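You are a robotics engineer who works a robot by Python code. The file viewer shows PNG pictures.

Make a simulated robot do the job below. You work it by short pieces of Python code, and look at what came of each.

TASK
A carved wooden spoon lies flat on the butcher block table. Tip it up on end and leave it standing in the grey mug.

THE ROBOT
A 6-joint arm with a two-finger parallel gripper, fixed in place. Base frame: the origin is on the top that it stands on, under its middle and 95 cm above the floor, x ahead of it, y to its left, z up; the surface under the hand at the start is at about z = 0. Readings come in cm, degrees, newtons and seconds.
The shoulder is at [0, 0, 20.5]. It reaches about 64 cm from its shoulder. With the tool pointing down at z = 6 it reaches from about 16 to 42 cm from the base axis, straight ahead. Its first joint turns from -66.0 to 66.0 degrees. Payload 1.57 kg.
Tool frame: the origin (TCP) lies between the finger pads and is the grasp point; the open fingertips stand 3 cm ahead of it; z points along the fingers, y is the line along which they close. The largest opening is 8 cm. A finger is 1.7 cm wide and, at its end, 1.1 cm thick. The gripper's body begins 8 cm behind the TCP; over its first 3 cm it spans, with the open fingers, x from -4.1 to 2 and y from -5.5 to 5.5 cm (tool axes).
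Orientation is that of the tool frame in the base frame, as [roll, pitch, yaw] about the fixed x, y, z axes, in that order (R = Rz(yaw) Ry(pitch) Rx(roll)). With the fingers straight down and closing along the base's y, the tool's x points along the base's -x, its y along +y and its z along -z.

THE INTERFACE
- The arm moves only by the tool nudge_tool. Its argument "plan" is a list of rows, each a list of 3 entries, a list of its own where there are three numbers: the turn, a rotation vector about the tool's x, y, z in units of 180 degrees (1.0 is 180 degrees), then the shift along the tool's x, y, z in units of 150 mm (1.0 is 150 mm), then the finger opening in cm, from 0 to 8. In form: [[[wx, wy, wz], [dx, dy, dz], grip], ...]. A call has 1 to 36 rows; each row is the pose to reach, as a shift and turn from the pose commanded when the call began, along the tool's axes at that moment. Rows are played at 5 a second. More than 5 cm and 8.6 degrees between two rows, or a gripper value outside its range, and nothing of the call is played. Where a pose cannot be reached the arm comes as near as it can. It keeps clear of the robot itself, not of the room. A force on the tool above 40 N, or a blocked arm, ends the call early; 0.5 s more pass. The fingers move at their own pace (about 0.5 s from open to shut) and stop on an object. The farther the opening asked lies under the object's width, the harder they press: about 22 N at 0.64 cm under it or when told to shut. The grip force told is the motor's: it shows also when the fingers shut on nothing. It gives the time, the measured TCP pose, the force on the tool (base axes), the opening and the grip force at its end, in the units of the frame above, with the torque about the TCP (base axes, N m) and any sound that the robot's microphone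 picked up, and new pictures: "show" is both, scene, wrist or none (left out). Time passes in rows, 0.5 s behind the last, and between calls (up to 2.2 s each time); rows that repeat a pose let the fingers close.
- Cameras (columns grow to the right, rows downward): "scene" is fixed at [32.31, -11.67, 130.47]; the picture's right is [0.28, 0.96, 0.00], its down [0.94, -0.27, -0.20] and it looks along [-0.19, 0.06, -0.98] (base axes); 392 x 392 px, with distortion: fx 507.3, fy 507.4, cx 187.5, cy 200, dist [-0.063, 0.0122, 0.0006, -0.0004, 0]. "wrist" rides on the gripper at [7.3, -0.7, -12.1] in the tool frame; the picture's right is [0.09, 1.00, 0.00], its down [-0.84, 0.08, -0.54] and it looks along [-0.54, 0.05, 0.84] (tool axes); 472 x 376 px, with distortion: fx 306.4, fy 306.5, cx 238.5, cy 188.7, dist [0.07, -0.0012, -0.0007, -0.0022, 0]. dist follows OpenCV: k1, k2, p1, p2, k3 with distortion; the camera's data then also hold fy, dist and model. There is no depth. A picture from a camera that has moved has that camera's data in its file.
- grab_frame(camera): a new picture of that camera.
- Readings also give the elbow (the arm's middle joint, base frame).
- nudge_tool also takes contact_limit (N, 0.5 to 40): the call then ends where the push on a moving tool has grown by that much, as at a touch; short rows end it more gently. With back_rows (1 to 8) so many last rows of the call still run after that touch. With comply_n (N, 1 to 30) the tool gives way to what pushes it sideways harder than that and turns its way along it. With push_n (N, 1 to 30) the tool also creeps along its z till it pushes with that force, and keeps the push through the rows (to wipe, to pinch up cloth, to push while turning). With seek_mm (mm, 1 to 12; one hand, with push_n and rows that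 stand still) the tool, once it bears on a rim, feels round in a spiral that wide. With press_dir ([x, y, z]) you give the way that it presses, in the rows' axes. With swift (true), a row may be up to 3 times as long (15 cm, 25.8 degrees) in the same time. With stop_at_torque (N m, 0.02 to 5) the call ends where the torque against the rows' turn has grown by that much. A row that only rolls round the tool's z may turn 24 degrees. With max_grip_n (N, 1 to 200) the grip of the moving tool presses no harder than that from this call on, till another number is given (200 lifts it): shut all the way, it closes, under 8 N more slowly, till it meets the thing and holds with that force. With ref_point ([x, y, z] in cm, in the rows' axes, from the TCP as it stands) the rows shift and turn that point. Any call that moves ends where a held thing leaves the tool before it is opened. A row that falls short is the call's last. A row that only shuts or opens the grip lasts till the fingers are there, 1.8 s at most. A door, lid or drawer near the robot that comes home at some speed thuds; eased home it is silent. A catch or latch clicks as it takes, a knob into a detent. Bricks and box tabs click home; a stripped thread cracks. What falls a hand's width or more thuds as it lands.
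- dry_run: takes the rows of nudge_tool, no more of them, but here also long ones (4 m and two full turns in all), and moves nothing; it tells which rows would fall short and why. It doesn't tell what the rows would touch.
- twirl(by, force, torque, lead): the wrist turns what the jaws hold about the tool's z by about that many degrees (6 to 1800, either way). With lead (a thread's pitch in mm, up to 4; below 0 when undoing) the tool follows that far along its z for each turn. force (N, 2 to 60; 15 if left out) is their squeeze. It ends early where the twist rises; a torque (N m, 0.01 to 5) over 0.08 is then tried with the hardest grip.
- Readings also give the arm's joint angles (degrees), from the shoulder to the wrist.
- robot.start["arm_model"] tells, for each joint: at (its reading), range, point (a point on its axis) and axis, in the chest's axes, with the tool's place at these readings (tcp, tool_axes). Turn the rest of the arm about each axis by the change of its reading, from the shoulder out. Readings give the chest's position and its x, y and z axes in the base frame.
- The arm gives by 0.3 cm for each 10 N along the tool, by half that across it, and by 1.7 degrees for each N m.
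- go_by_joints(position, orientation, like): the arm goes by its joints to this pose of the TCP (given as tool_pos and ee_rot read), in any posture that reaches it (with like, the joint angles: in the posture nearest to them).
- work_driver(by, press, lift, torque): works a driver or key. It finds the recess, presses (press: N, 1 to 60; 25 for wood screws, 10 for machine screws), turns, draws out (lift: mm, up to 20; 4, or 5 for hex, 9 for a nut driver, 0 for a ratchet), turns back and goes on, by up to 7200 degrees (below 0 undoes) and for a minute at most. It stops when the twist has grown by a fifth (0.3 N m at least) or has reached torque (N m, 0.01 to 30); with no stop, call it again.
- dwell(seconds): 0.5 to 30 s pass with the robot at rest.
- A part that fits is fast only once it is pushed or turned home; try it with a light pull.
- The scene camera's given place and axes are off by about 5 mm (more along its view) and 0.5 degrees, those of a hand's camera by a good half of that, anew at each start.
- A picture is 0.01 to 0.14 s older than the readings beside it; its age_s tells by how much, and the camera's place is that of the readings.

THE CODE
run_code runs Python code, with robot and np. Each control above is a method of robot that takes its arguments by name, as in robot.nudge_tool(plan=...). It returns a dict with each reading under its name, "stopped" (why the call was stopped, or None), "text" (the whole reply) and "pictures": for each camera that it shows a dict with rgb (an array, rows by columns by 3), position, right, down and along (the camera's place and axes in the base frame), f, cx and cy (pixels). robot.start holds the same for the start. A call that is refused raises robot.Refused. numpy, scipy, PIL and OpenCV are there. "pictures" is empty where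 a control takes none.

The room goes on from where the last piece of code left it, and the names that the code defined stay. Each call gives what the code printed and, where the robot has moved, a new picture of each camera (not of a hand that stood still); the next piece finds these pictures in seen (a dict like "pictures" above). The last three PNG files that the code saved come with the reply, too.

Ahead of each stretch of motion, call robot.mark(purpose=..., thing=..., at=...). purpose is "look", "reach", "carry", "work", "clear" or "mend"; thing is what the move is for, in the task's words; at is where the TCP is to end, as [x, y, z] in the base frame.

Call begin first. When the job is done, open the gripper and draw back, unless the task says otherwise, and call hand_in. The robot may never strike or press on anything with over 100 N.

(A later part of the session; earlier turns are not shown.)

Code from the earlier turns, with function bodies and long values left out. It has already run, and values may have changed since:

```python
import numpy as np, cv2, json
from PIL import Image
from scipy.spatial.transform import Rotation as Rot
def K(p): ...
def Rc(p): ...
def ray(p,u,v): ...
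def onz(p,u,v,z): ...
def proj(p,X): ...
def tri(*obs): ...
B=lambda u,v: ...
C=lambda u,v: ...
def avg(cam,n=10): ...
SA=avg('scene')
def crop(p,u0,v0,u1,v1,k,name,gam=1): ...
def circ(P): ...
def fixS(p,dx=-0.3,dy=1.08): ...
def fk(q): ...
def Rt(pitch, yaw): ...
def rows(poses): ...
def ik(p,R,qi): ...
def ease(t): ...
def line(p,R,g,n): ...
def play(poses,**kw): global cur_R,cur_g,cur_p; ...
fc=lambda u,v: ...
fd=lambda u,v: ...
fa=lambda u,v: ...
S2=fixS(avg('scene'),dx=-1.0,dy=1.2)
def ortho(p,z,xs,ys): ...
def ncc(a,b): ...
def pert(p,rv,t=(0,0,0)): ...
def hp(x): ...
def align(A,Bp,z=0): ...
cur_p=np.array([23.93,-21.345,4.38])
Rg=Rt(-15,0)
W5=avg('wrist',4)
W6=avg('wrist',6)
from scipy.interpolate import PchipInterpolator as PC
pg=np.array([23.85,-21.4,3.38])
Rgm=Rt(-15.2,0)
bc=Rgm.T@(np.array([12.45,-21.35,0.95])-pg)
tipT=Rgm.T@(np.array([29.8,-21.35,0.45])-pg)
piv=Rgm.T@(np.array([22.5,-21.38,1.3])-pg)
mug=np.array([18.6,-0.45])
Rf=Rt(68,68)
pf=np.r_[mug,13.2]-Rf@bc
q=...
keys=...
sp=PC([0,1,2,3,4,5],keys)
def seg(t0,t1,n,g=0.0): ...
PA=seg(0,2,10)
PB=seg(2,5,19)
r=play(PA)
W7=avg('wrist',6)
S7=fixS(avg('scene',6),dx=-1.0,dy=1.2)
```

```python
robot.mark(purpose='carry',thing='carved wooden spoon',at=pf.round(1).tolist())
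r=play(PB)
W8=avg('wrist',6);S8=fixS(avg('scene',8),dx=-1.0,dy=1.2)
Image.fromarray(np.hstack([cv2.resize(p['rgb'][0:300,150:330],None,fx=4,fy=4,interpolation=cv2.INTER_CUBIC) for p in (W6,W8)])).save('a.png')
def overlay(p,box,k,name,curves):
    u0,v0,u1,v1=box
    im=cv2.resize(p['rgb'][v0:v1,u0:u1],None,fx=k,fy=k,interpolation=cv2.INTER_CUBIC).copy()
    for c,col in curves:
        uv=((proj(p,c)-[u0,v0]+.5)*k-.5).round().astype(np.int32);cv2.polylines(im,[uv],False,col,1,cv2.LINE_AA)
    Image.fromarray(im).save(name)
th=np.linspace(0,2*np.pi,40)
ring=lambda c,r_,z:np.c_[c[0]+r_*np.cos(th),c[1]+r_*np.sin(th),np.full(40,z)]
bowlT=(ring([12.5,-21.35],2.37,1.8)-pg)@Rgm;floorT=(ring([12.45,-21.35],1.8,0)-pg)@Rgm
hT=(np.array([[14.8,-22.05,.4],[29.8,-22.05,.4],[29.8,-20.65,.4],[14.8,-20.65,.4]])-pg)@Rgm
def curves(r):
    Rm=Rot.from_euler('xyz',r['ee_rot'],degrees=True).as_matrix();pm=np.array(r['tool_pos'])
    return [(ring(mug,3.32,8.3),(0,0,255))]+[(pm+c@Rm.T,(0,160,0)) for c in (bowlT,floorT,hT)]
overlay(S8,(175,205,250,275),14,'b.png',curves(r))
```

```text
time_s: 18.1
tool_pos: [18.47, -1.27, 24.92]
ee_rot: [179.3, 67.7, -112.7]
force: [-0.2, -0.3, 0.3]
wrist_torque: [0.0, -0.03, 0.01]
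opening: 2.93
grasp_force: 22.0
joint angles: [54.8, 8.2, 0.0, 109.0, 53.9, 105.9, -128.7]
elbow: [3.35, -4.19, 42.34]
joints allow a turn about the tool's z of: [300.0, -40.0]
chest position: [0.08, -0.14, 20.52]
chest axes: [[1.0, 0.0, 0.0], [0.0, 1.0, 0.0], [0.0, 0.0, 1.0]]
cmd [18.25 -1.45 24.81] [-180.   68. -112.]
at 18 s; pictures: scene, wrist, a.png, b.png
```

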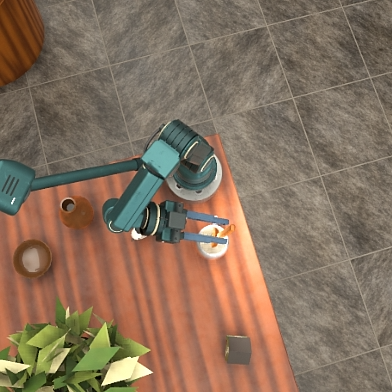

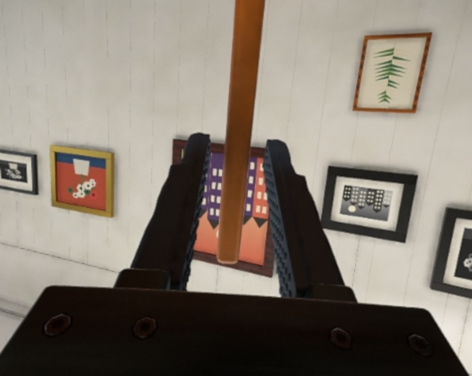

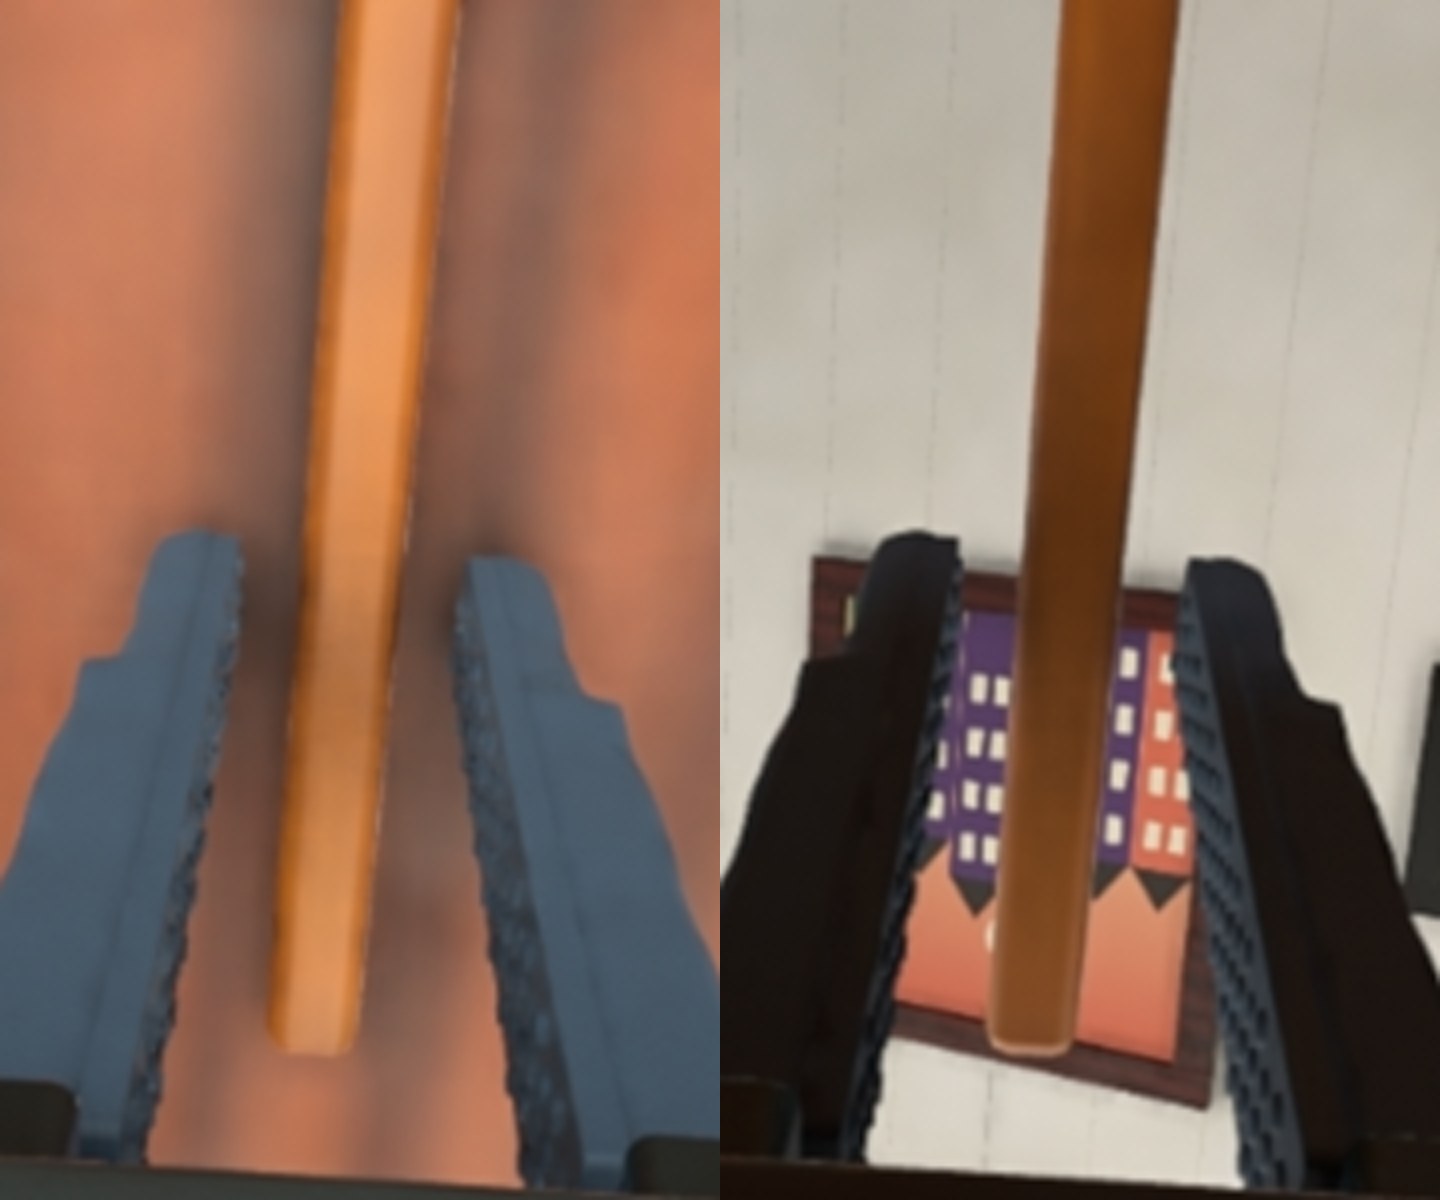

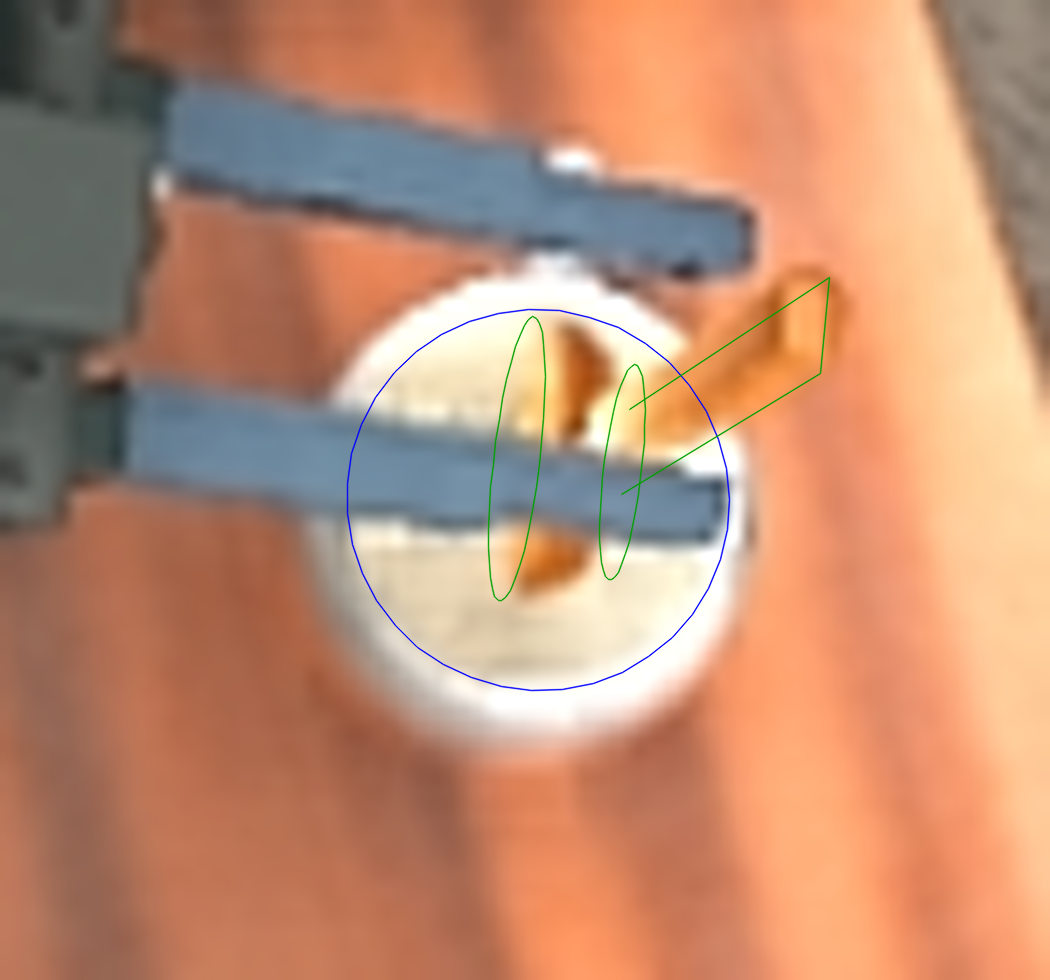

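```python
Rm=Rot.from_euler('xyz',r['ee_rot'],degrees=True).as_matrix();print('bowl now',np.array(r['tool_pos'])+Rm@bc)
zb=np.r_[12.95,np.arange(12.5,4.9,-.48),np.arange(4.9,2.1,-.22)]
P=[]
for z in zb:
    t=np.clip((13.2-z)/(13.2-4.0),0,1);R=Rt(68-8.7*t,68)
    c=mug+np.array([-.12,-.05])*min(1,3*t)
    P.append((np.r_[c,z]-R@bc,R,0.0))
print(len(P),P[-1][0],robot.dry_run(plan=rows(P))['text'])
robot.mark(purpose='carry',thing='carved wooden spoon',at=P[-4][0].round(1).tolist())
PI=P
r=play(P,contact_limit=3)
Rm=Rot.from_euler('xyz',r['ee_rot'],degrees=True).as_matrix();print('bowl now',np.array(r['tool_pos'])+Rm@bc)
W9=avg('wrist',6);S9=fixS(avg('scene',8),dx=-1.0,dy=1.2)
overlay(S9,(175,205,250,275),14,'b.png',curves(r))
overlay(W9,(100,0,380,300),4,'a.png',curves(r))
```

```text
bowl now [18.75 -0.3  13.31]
30 [18.79  0.13 13.89] every row is in reach
time_s: 24.1
tool_pos: [18.77, 0.28, 15.06]
ee_rot: [179.9, 59.3, -112.1]
force: [0.6, -0.1, 0.8]
wrist_torque: [0.01, -0.05, -0.01]
opening: 2.93
grasp_force: 21.7
joint angles: [47.6, 17.2, 0.0, 123.9, 51.8, 80.5, -144.9]
elbow: [6.0, -6.51, 41.28]
joints allow a turn about the tool's z of: [310.0, -20.0]
chest position: [0.08, -0.14, 20.52]
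chest axes: [[1.0, 0.0, 0.0], [0.0, 1.0, 0.0], [0.0, 0.0, 1.0]]
stopped in row 28: the force on the tool changed by as much as was asked; the commanded pose now lies on the row's line, as far along as the tool got
cmd [18.77  0.28 15.06] [ 179.9   59.3 -112.1]
bowl now [18.45 -0.35  3.43]
at 24 s; pictures: scene, wrist, b.png, a.png
```

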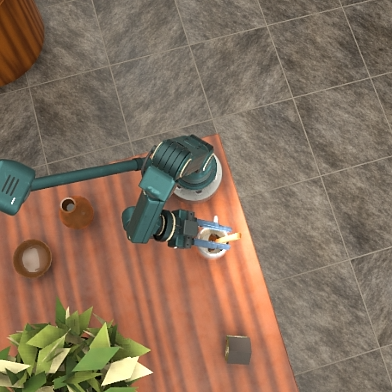

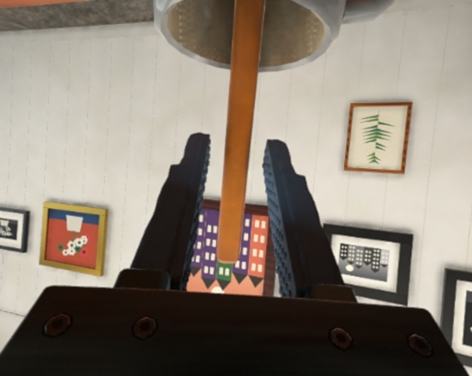

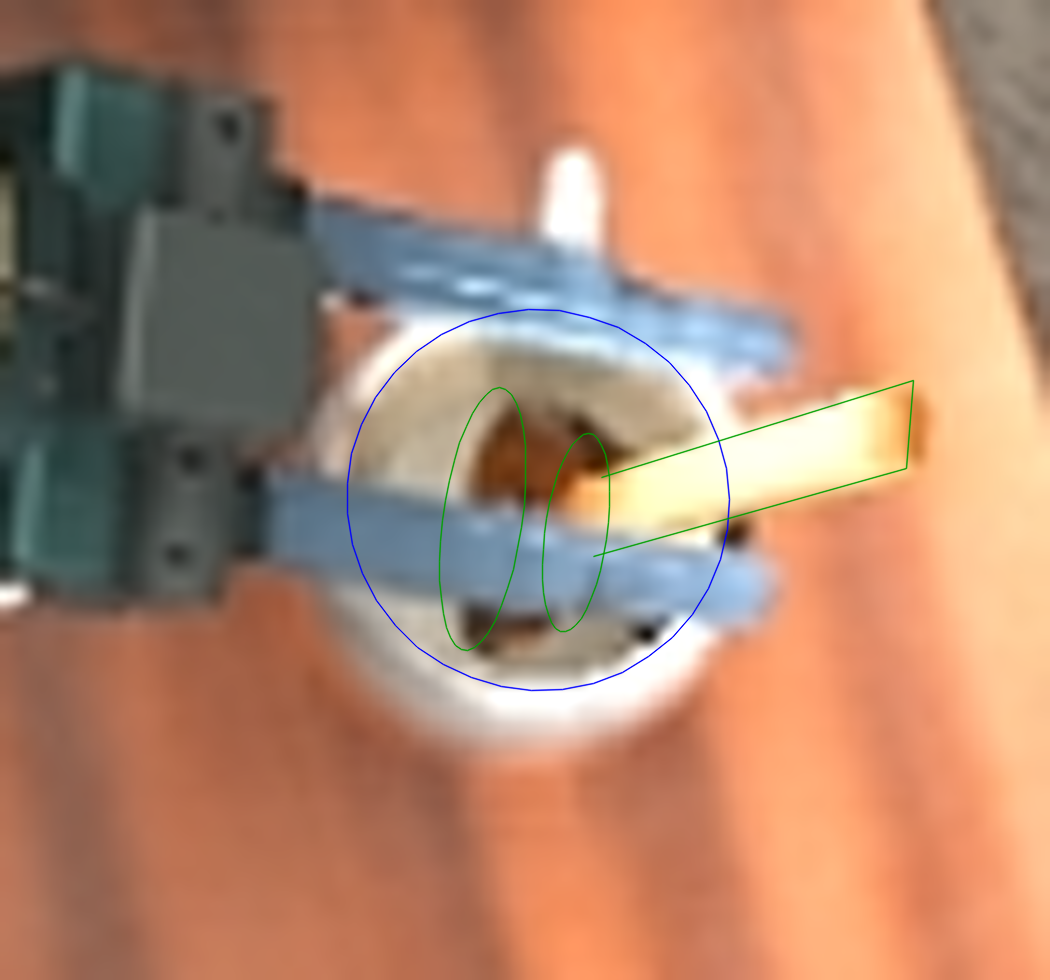

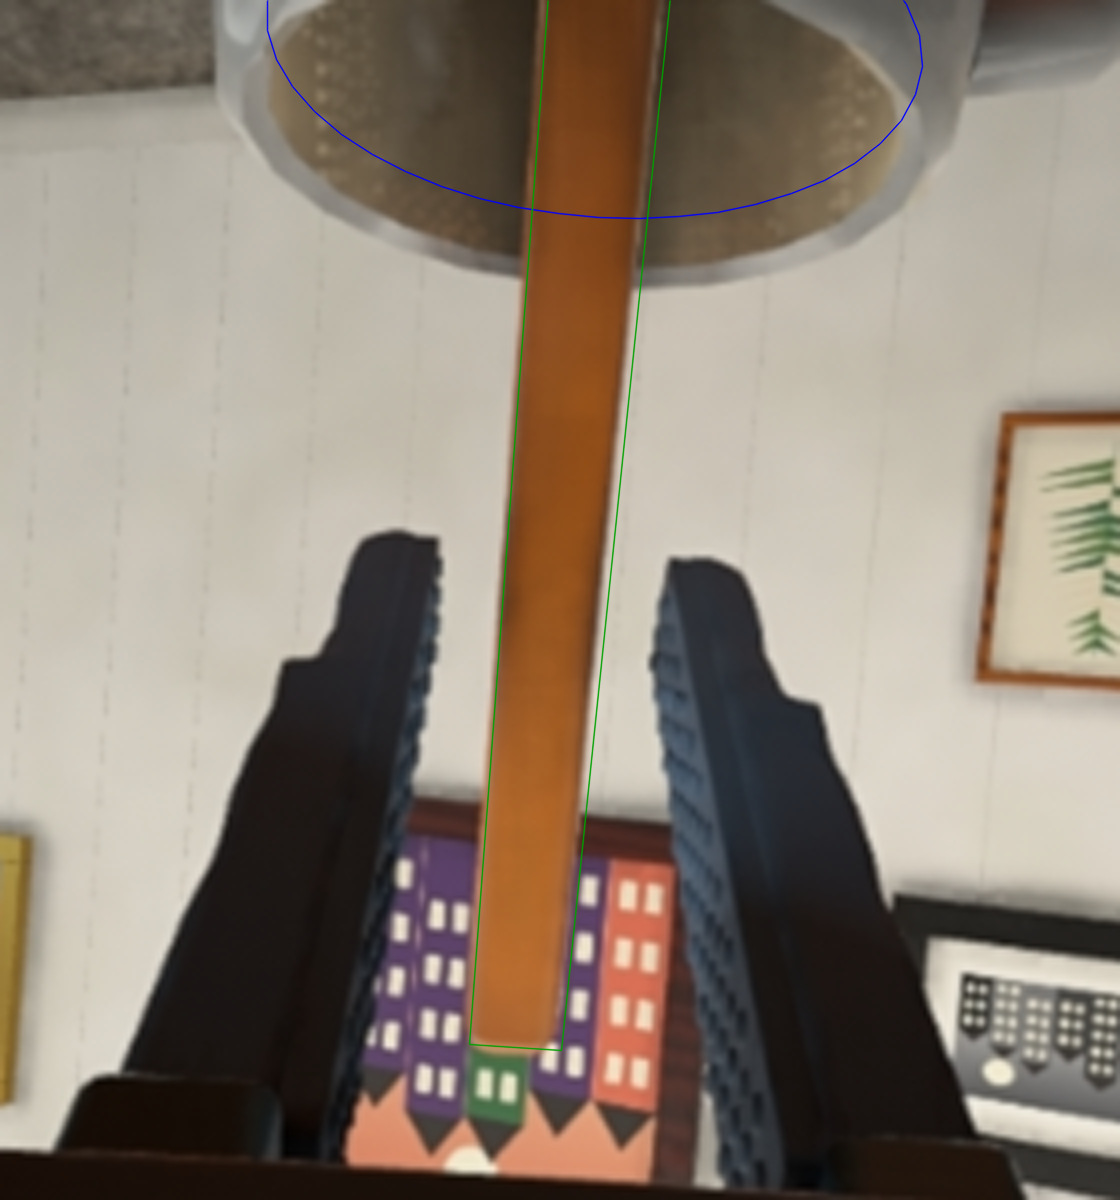

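```python
cur_R=PI[-1][1];cur_p=np.r_[PI[-1][0][:2],15.0]
robot.mark(purpose='clear',thing='carved wooden spoon',at=cur_p.round(1).tolist())
r=play([(cur_p,cur_R,g) for g in (3.3,4.2,6.5)])
W10=avg('wrist',6);S10=fixS(avg('scene',8),dx=-1.0,dy=1.2)
overlay(S10,(175,205,250,275),14,'b.png',curves(r))
overlay(W10,(100,0,380,300),4,'a.png',curves(r))
```

```text
time_s: 25.3
tool_pos: [18.76, 0.28, 15.05]
ee_rot: [179.9, 59.2, -112.1]
force: [0.7, 0.7, -0.1]
mean force: [0.13, 0.35, 0.11]
wrist_torque: [0.0, -0.01, 0.0]
opening: 6.51
grasp_force: 0.0
joint angles: [47.6, 17.2, 0.0, 123.9, 51.8, 80.5, -144.9]
elbow: [6.0, -6.51, 41.28]
joints allow a turn about the tool's z of: [310.0, -20.0]
chest position: [0.08, -0.14, 20.52]
chest axes: [[1.0, 0.0, 0.0], [0.0, 1.0, 0.0], [0.0, 0.0, 1.0]]
cmd [18.79  0.13 15.  ] [-180.    59.3 -112. ]
at 25 s; pictures: scene, wrist, b.png, a.png
```

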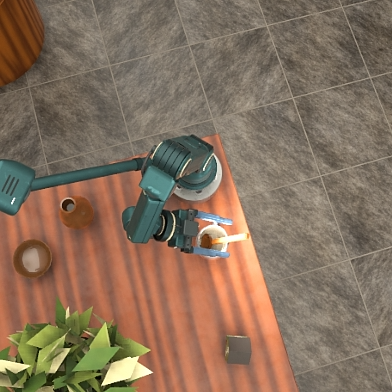

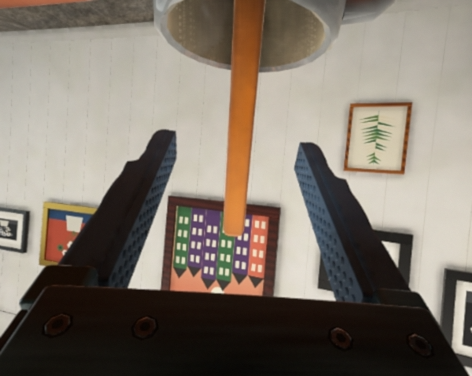

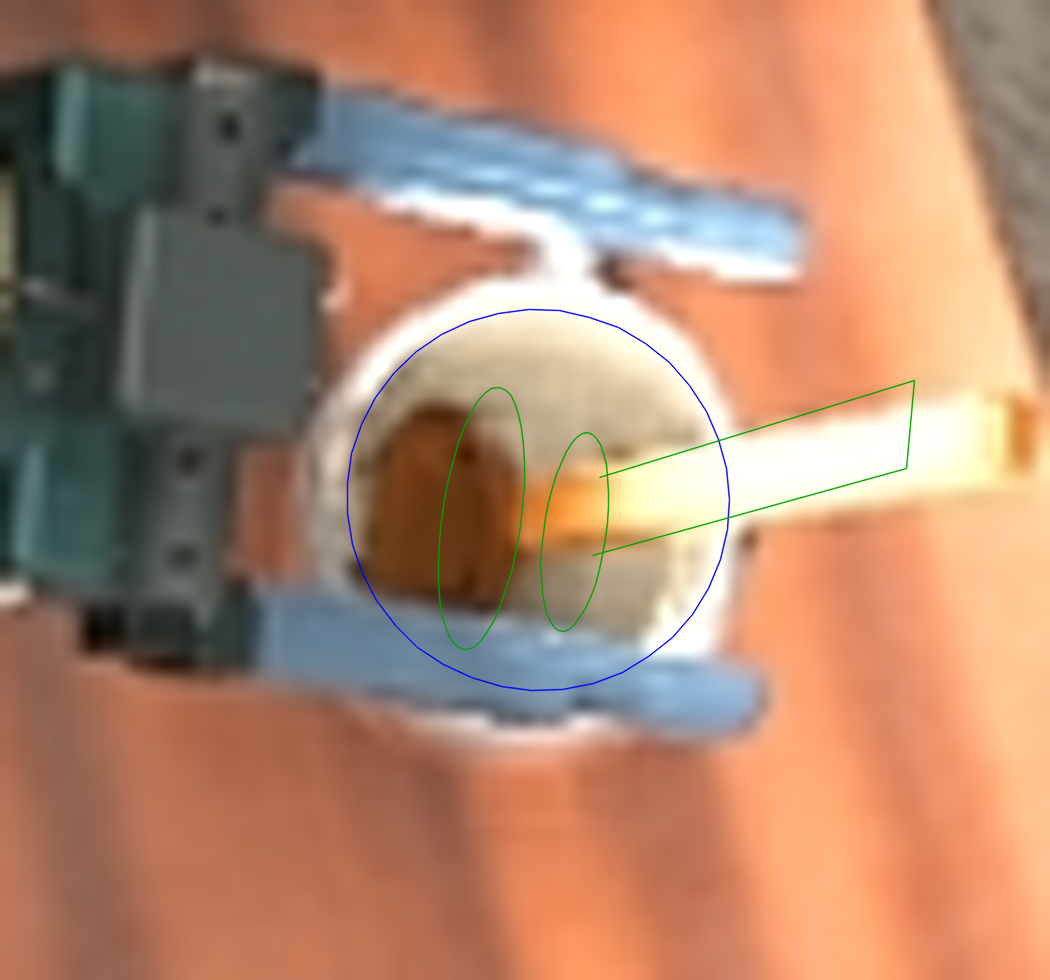

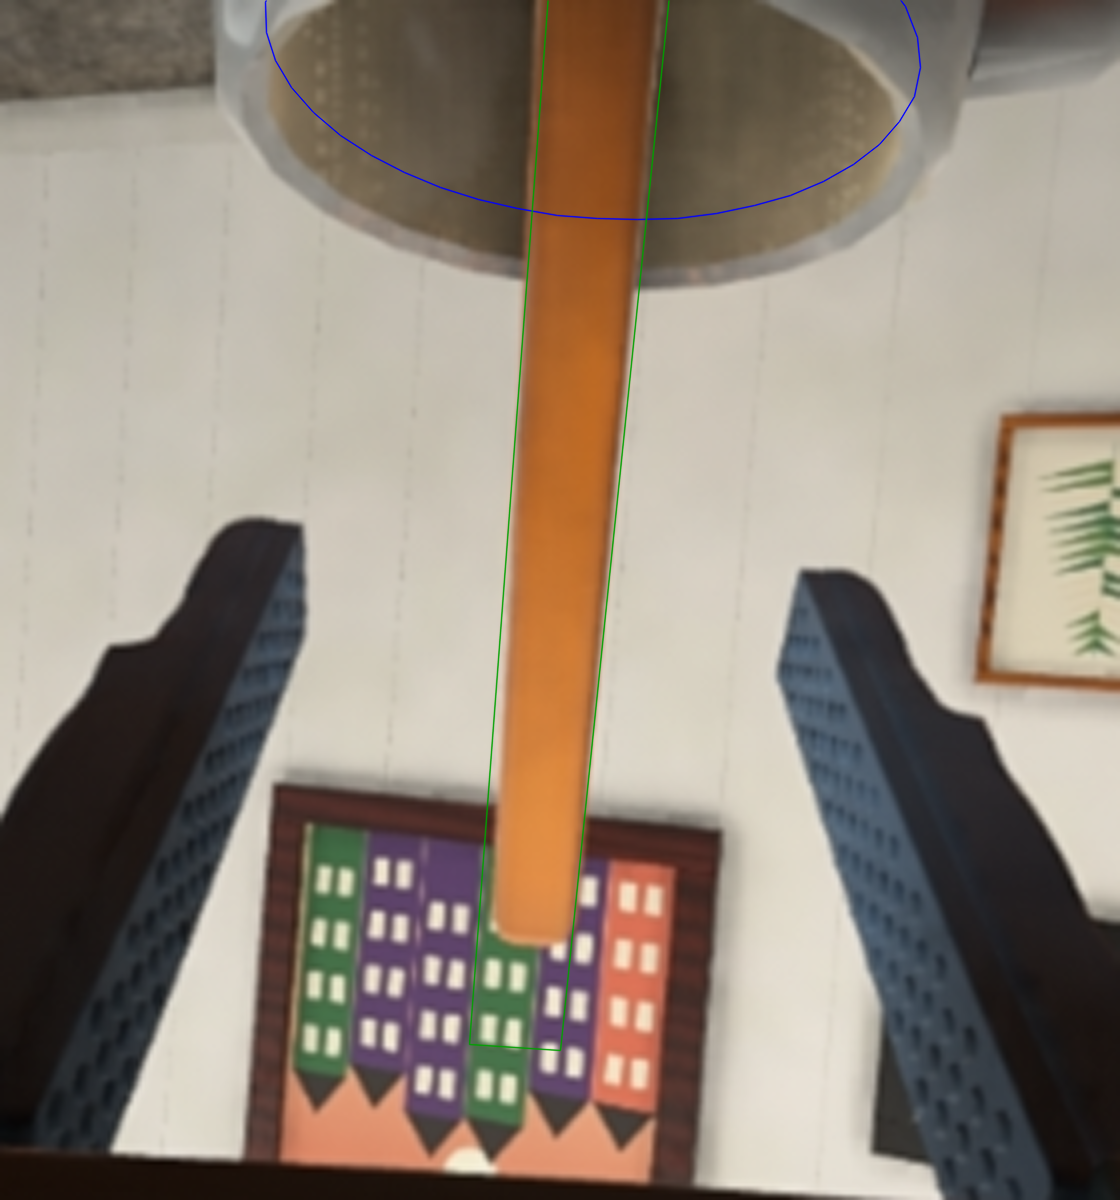

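```python
hs=lambda u,v:(175+(u+.5)/14-.5,205+(v+.5)/14-.5);hw=lambda u,v:(100+(u+.5)/4-.5,(v+.5)/4-.5)
for Sx,Wx,a,b,c in ((S9,W9,(912,430),(516,1050),(530,525)),(S10,W10,(1020,435),(534,943),(440,525))):
    T,e=tri((Sx,*hs(*a)),(Wx,*hw(*b)));Bw=onz(Sx,*hs(*c),3.3);d=T-Bw;print(T,e[0],Bw,np.linalg.norm(d),np.degrees(np.arccos(d[2]/np.linalg.norm(d))))
pe=cur_p-6.5*cur_R[:,2]+[0.5,0,1.0]
P=line(pe,cur_R,8.0,6);print(robot.dry_run(plan=rows(P))['text'],ik(pe,cur_R,r['joint angles']))
robot.mark(purpose='clear',thing='carved wooden spoon',at=pe.round(1).tolist())
r=play(P)
W11=avg('wrist',6);S11=fixS(avg('scene',8),dx=-1.0,dy=1.2)
overlay(S11,(175,205,260,275),14,'b.png',[])
overlay(W11,(100,0,380,300),4,'a.png',[])
Image.fromarray(np.hstack([cv2.resize(p['rgb'][130:392,0:290],None,fx=3,fy=3,interpolation=cv2.INTER_CUBIC) for p in (SA,S11)])).save('c.png')
```

```text
[20.45  4.45 20.04] 0.06101694114029243 [18.46 -0.26  3.3 ] 17.50330410950073 16.993864325908206
[20.89  6.26 18.73] 0.02930228881595985 [18.01 -1.82  3.3 ] 17.65083346202463 29.08261940561685
every row is in reach (array([  58.21,   15.92,    0.  ,  108.96,   44.36,   97.17, -138.16]), np.float64(2.101069783570653e-12))
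time_s: 27.0
tool_pos: [17.27, -5.04, 19.22]
ee_rot: [179.9, 59.2, -112.1]
force: [0.8, -0.1, 0.1]
wrist_torque: [-0.02, 0.0, 0.0]
opening: 7.88
grasp_force: 0.1
joint angles: [57.9, 16.2, 0.0, 108.7, 44.5, 96.9, -137.9]
elbow: [4.55, -7.14, 41.52]
joints allow a turn about the tool's z of: [310.0, -30.0]
chest position: [0.08, -0.14, 20.52]
chest axes: [[1.0, 0.0, 0.0], [0.0, 1.0, 0.0], [0.0, 0.0, 1.0]]
cmd [17.2  -5.05 19.32] [-180.    59.3 -112. ]
at 27 s; pictures: scene, wrist, b.png, a.png, c.png
```

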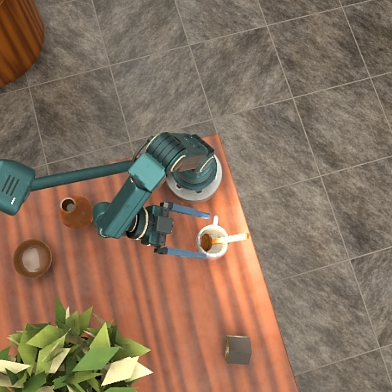

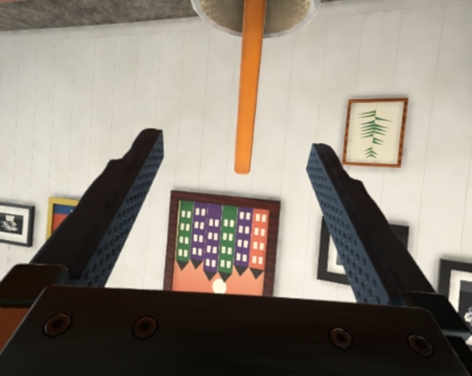

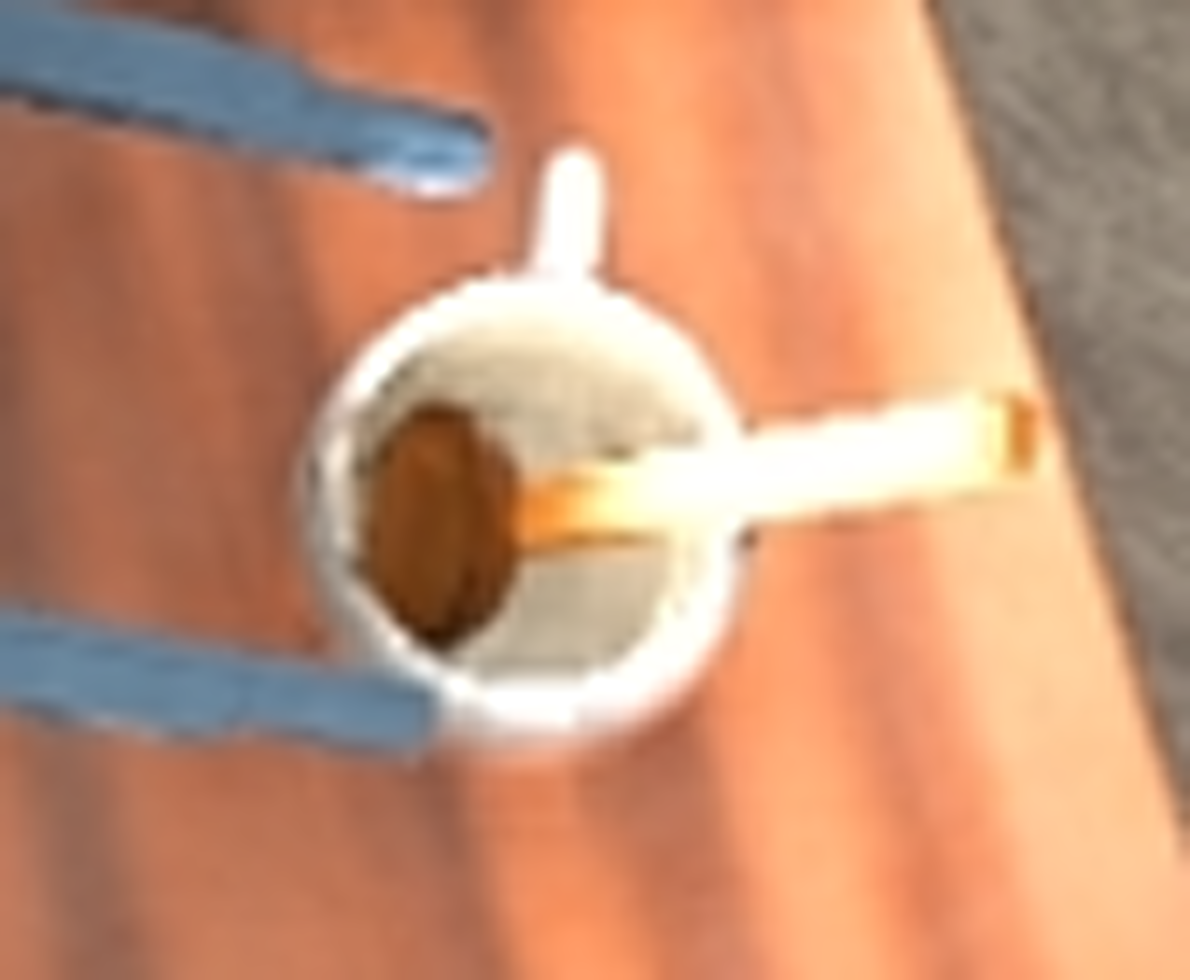

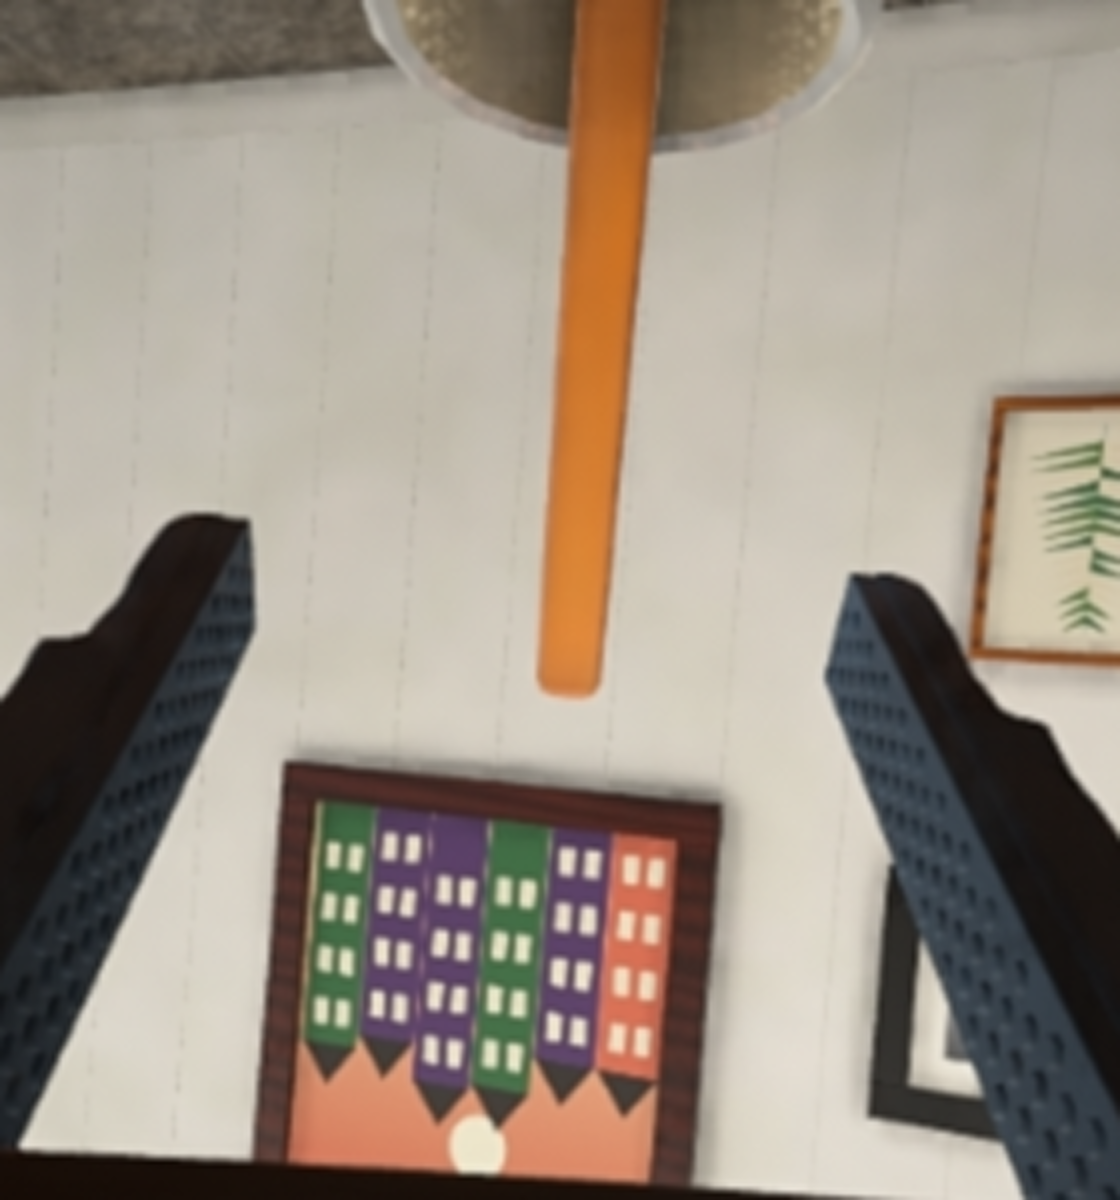

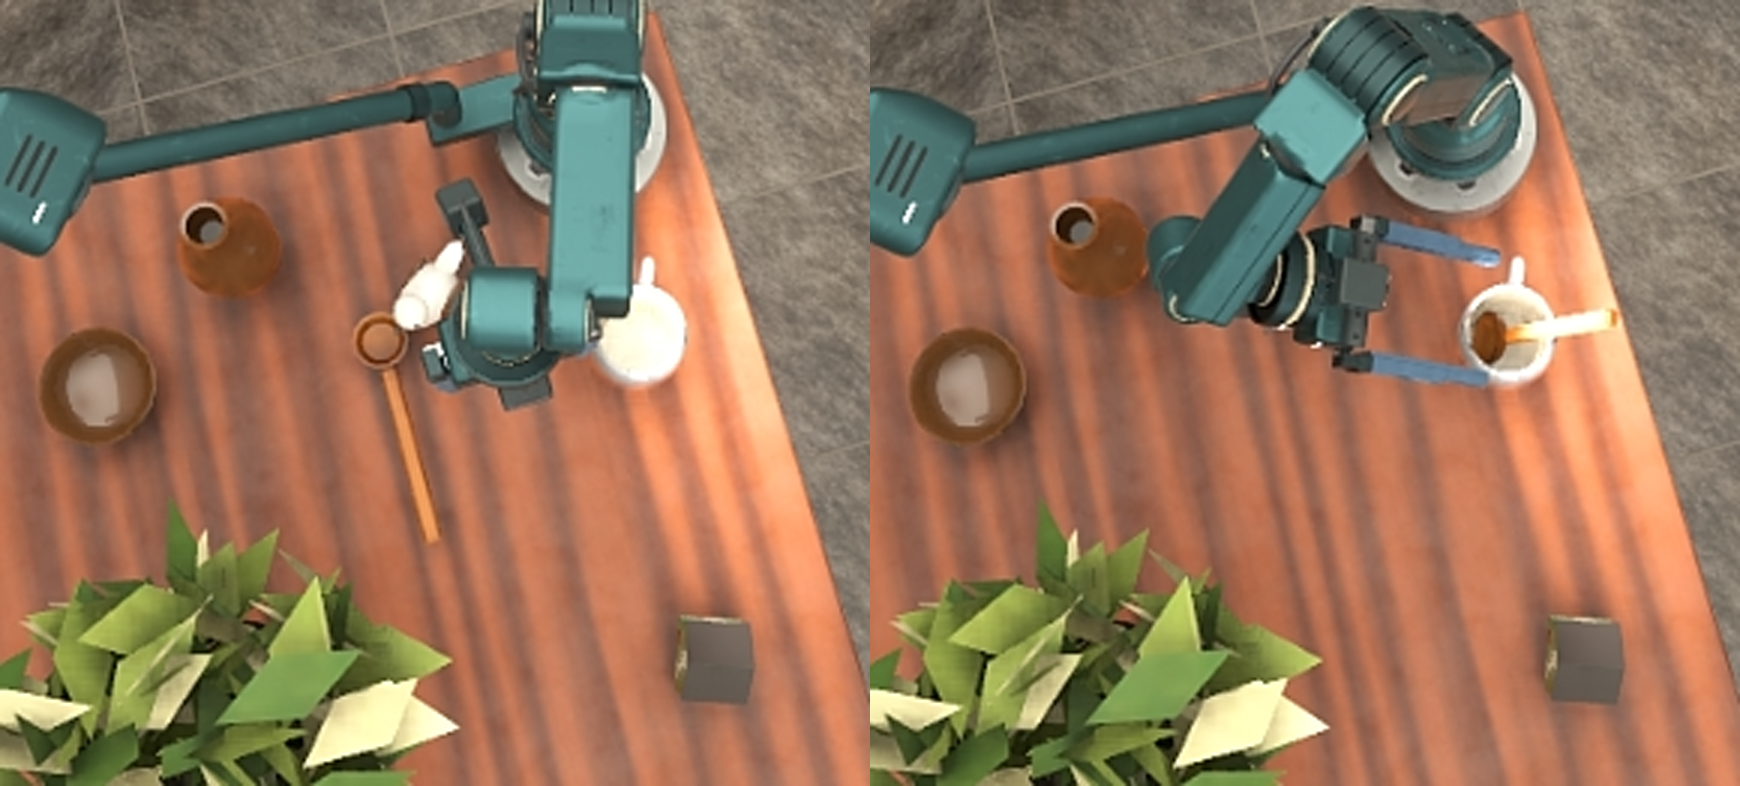

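```python
Image.fromarray(np.hstack([cv2.resize(p['rgb'][200:255,118:168],None,fx=7,fy=7,interpolation=cv2.INTER_CUBIC) for p in (S2,S7,S8,S10,S11)])).save('a.png')
print(tri((S11,*hs(1020,435)),(W11,*hw(568,695))))
```

```text
(array([20.94,  6.25, 18.65]), [np.float64(0.027095142623983676), np.float64(0.027095142623984096)])
at 27 s; pictures: a.png
```

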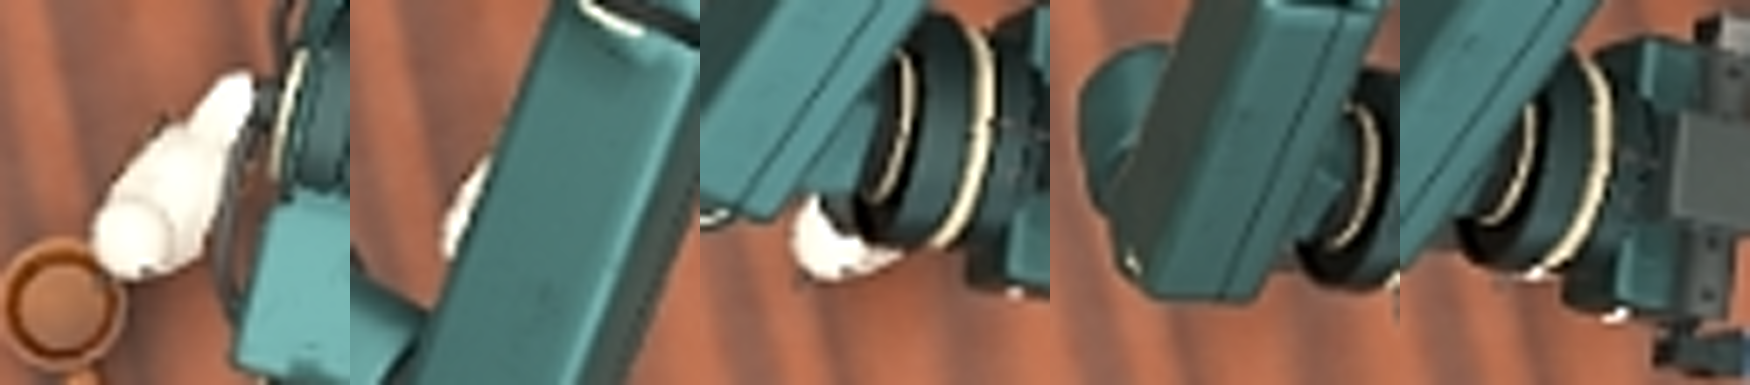

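Request:
hand_in()

```text
Handed in.
```

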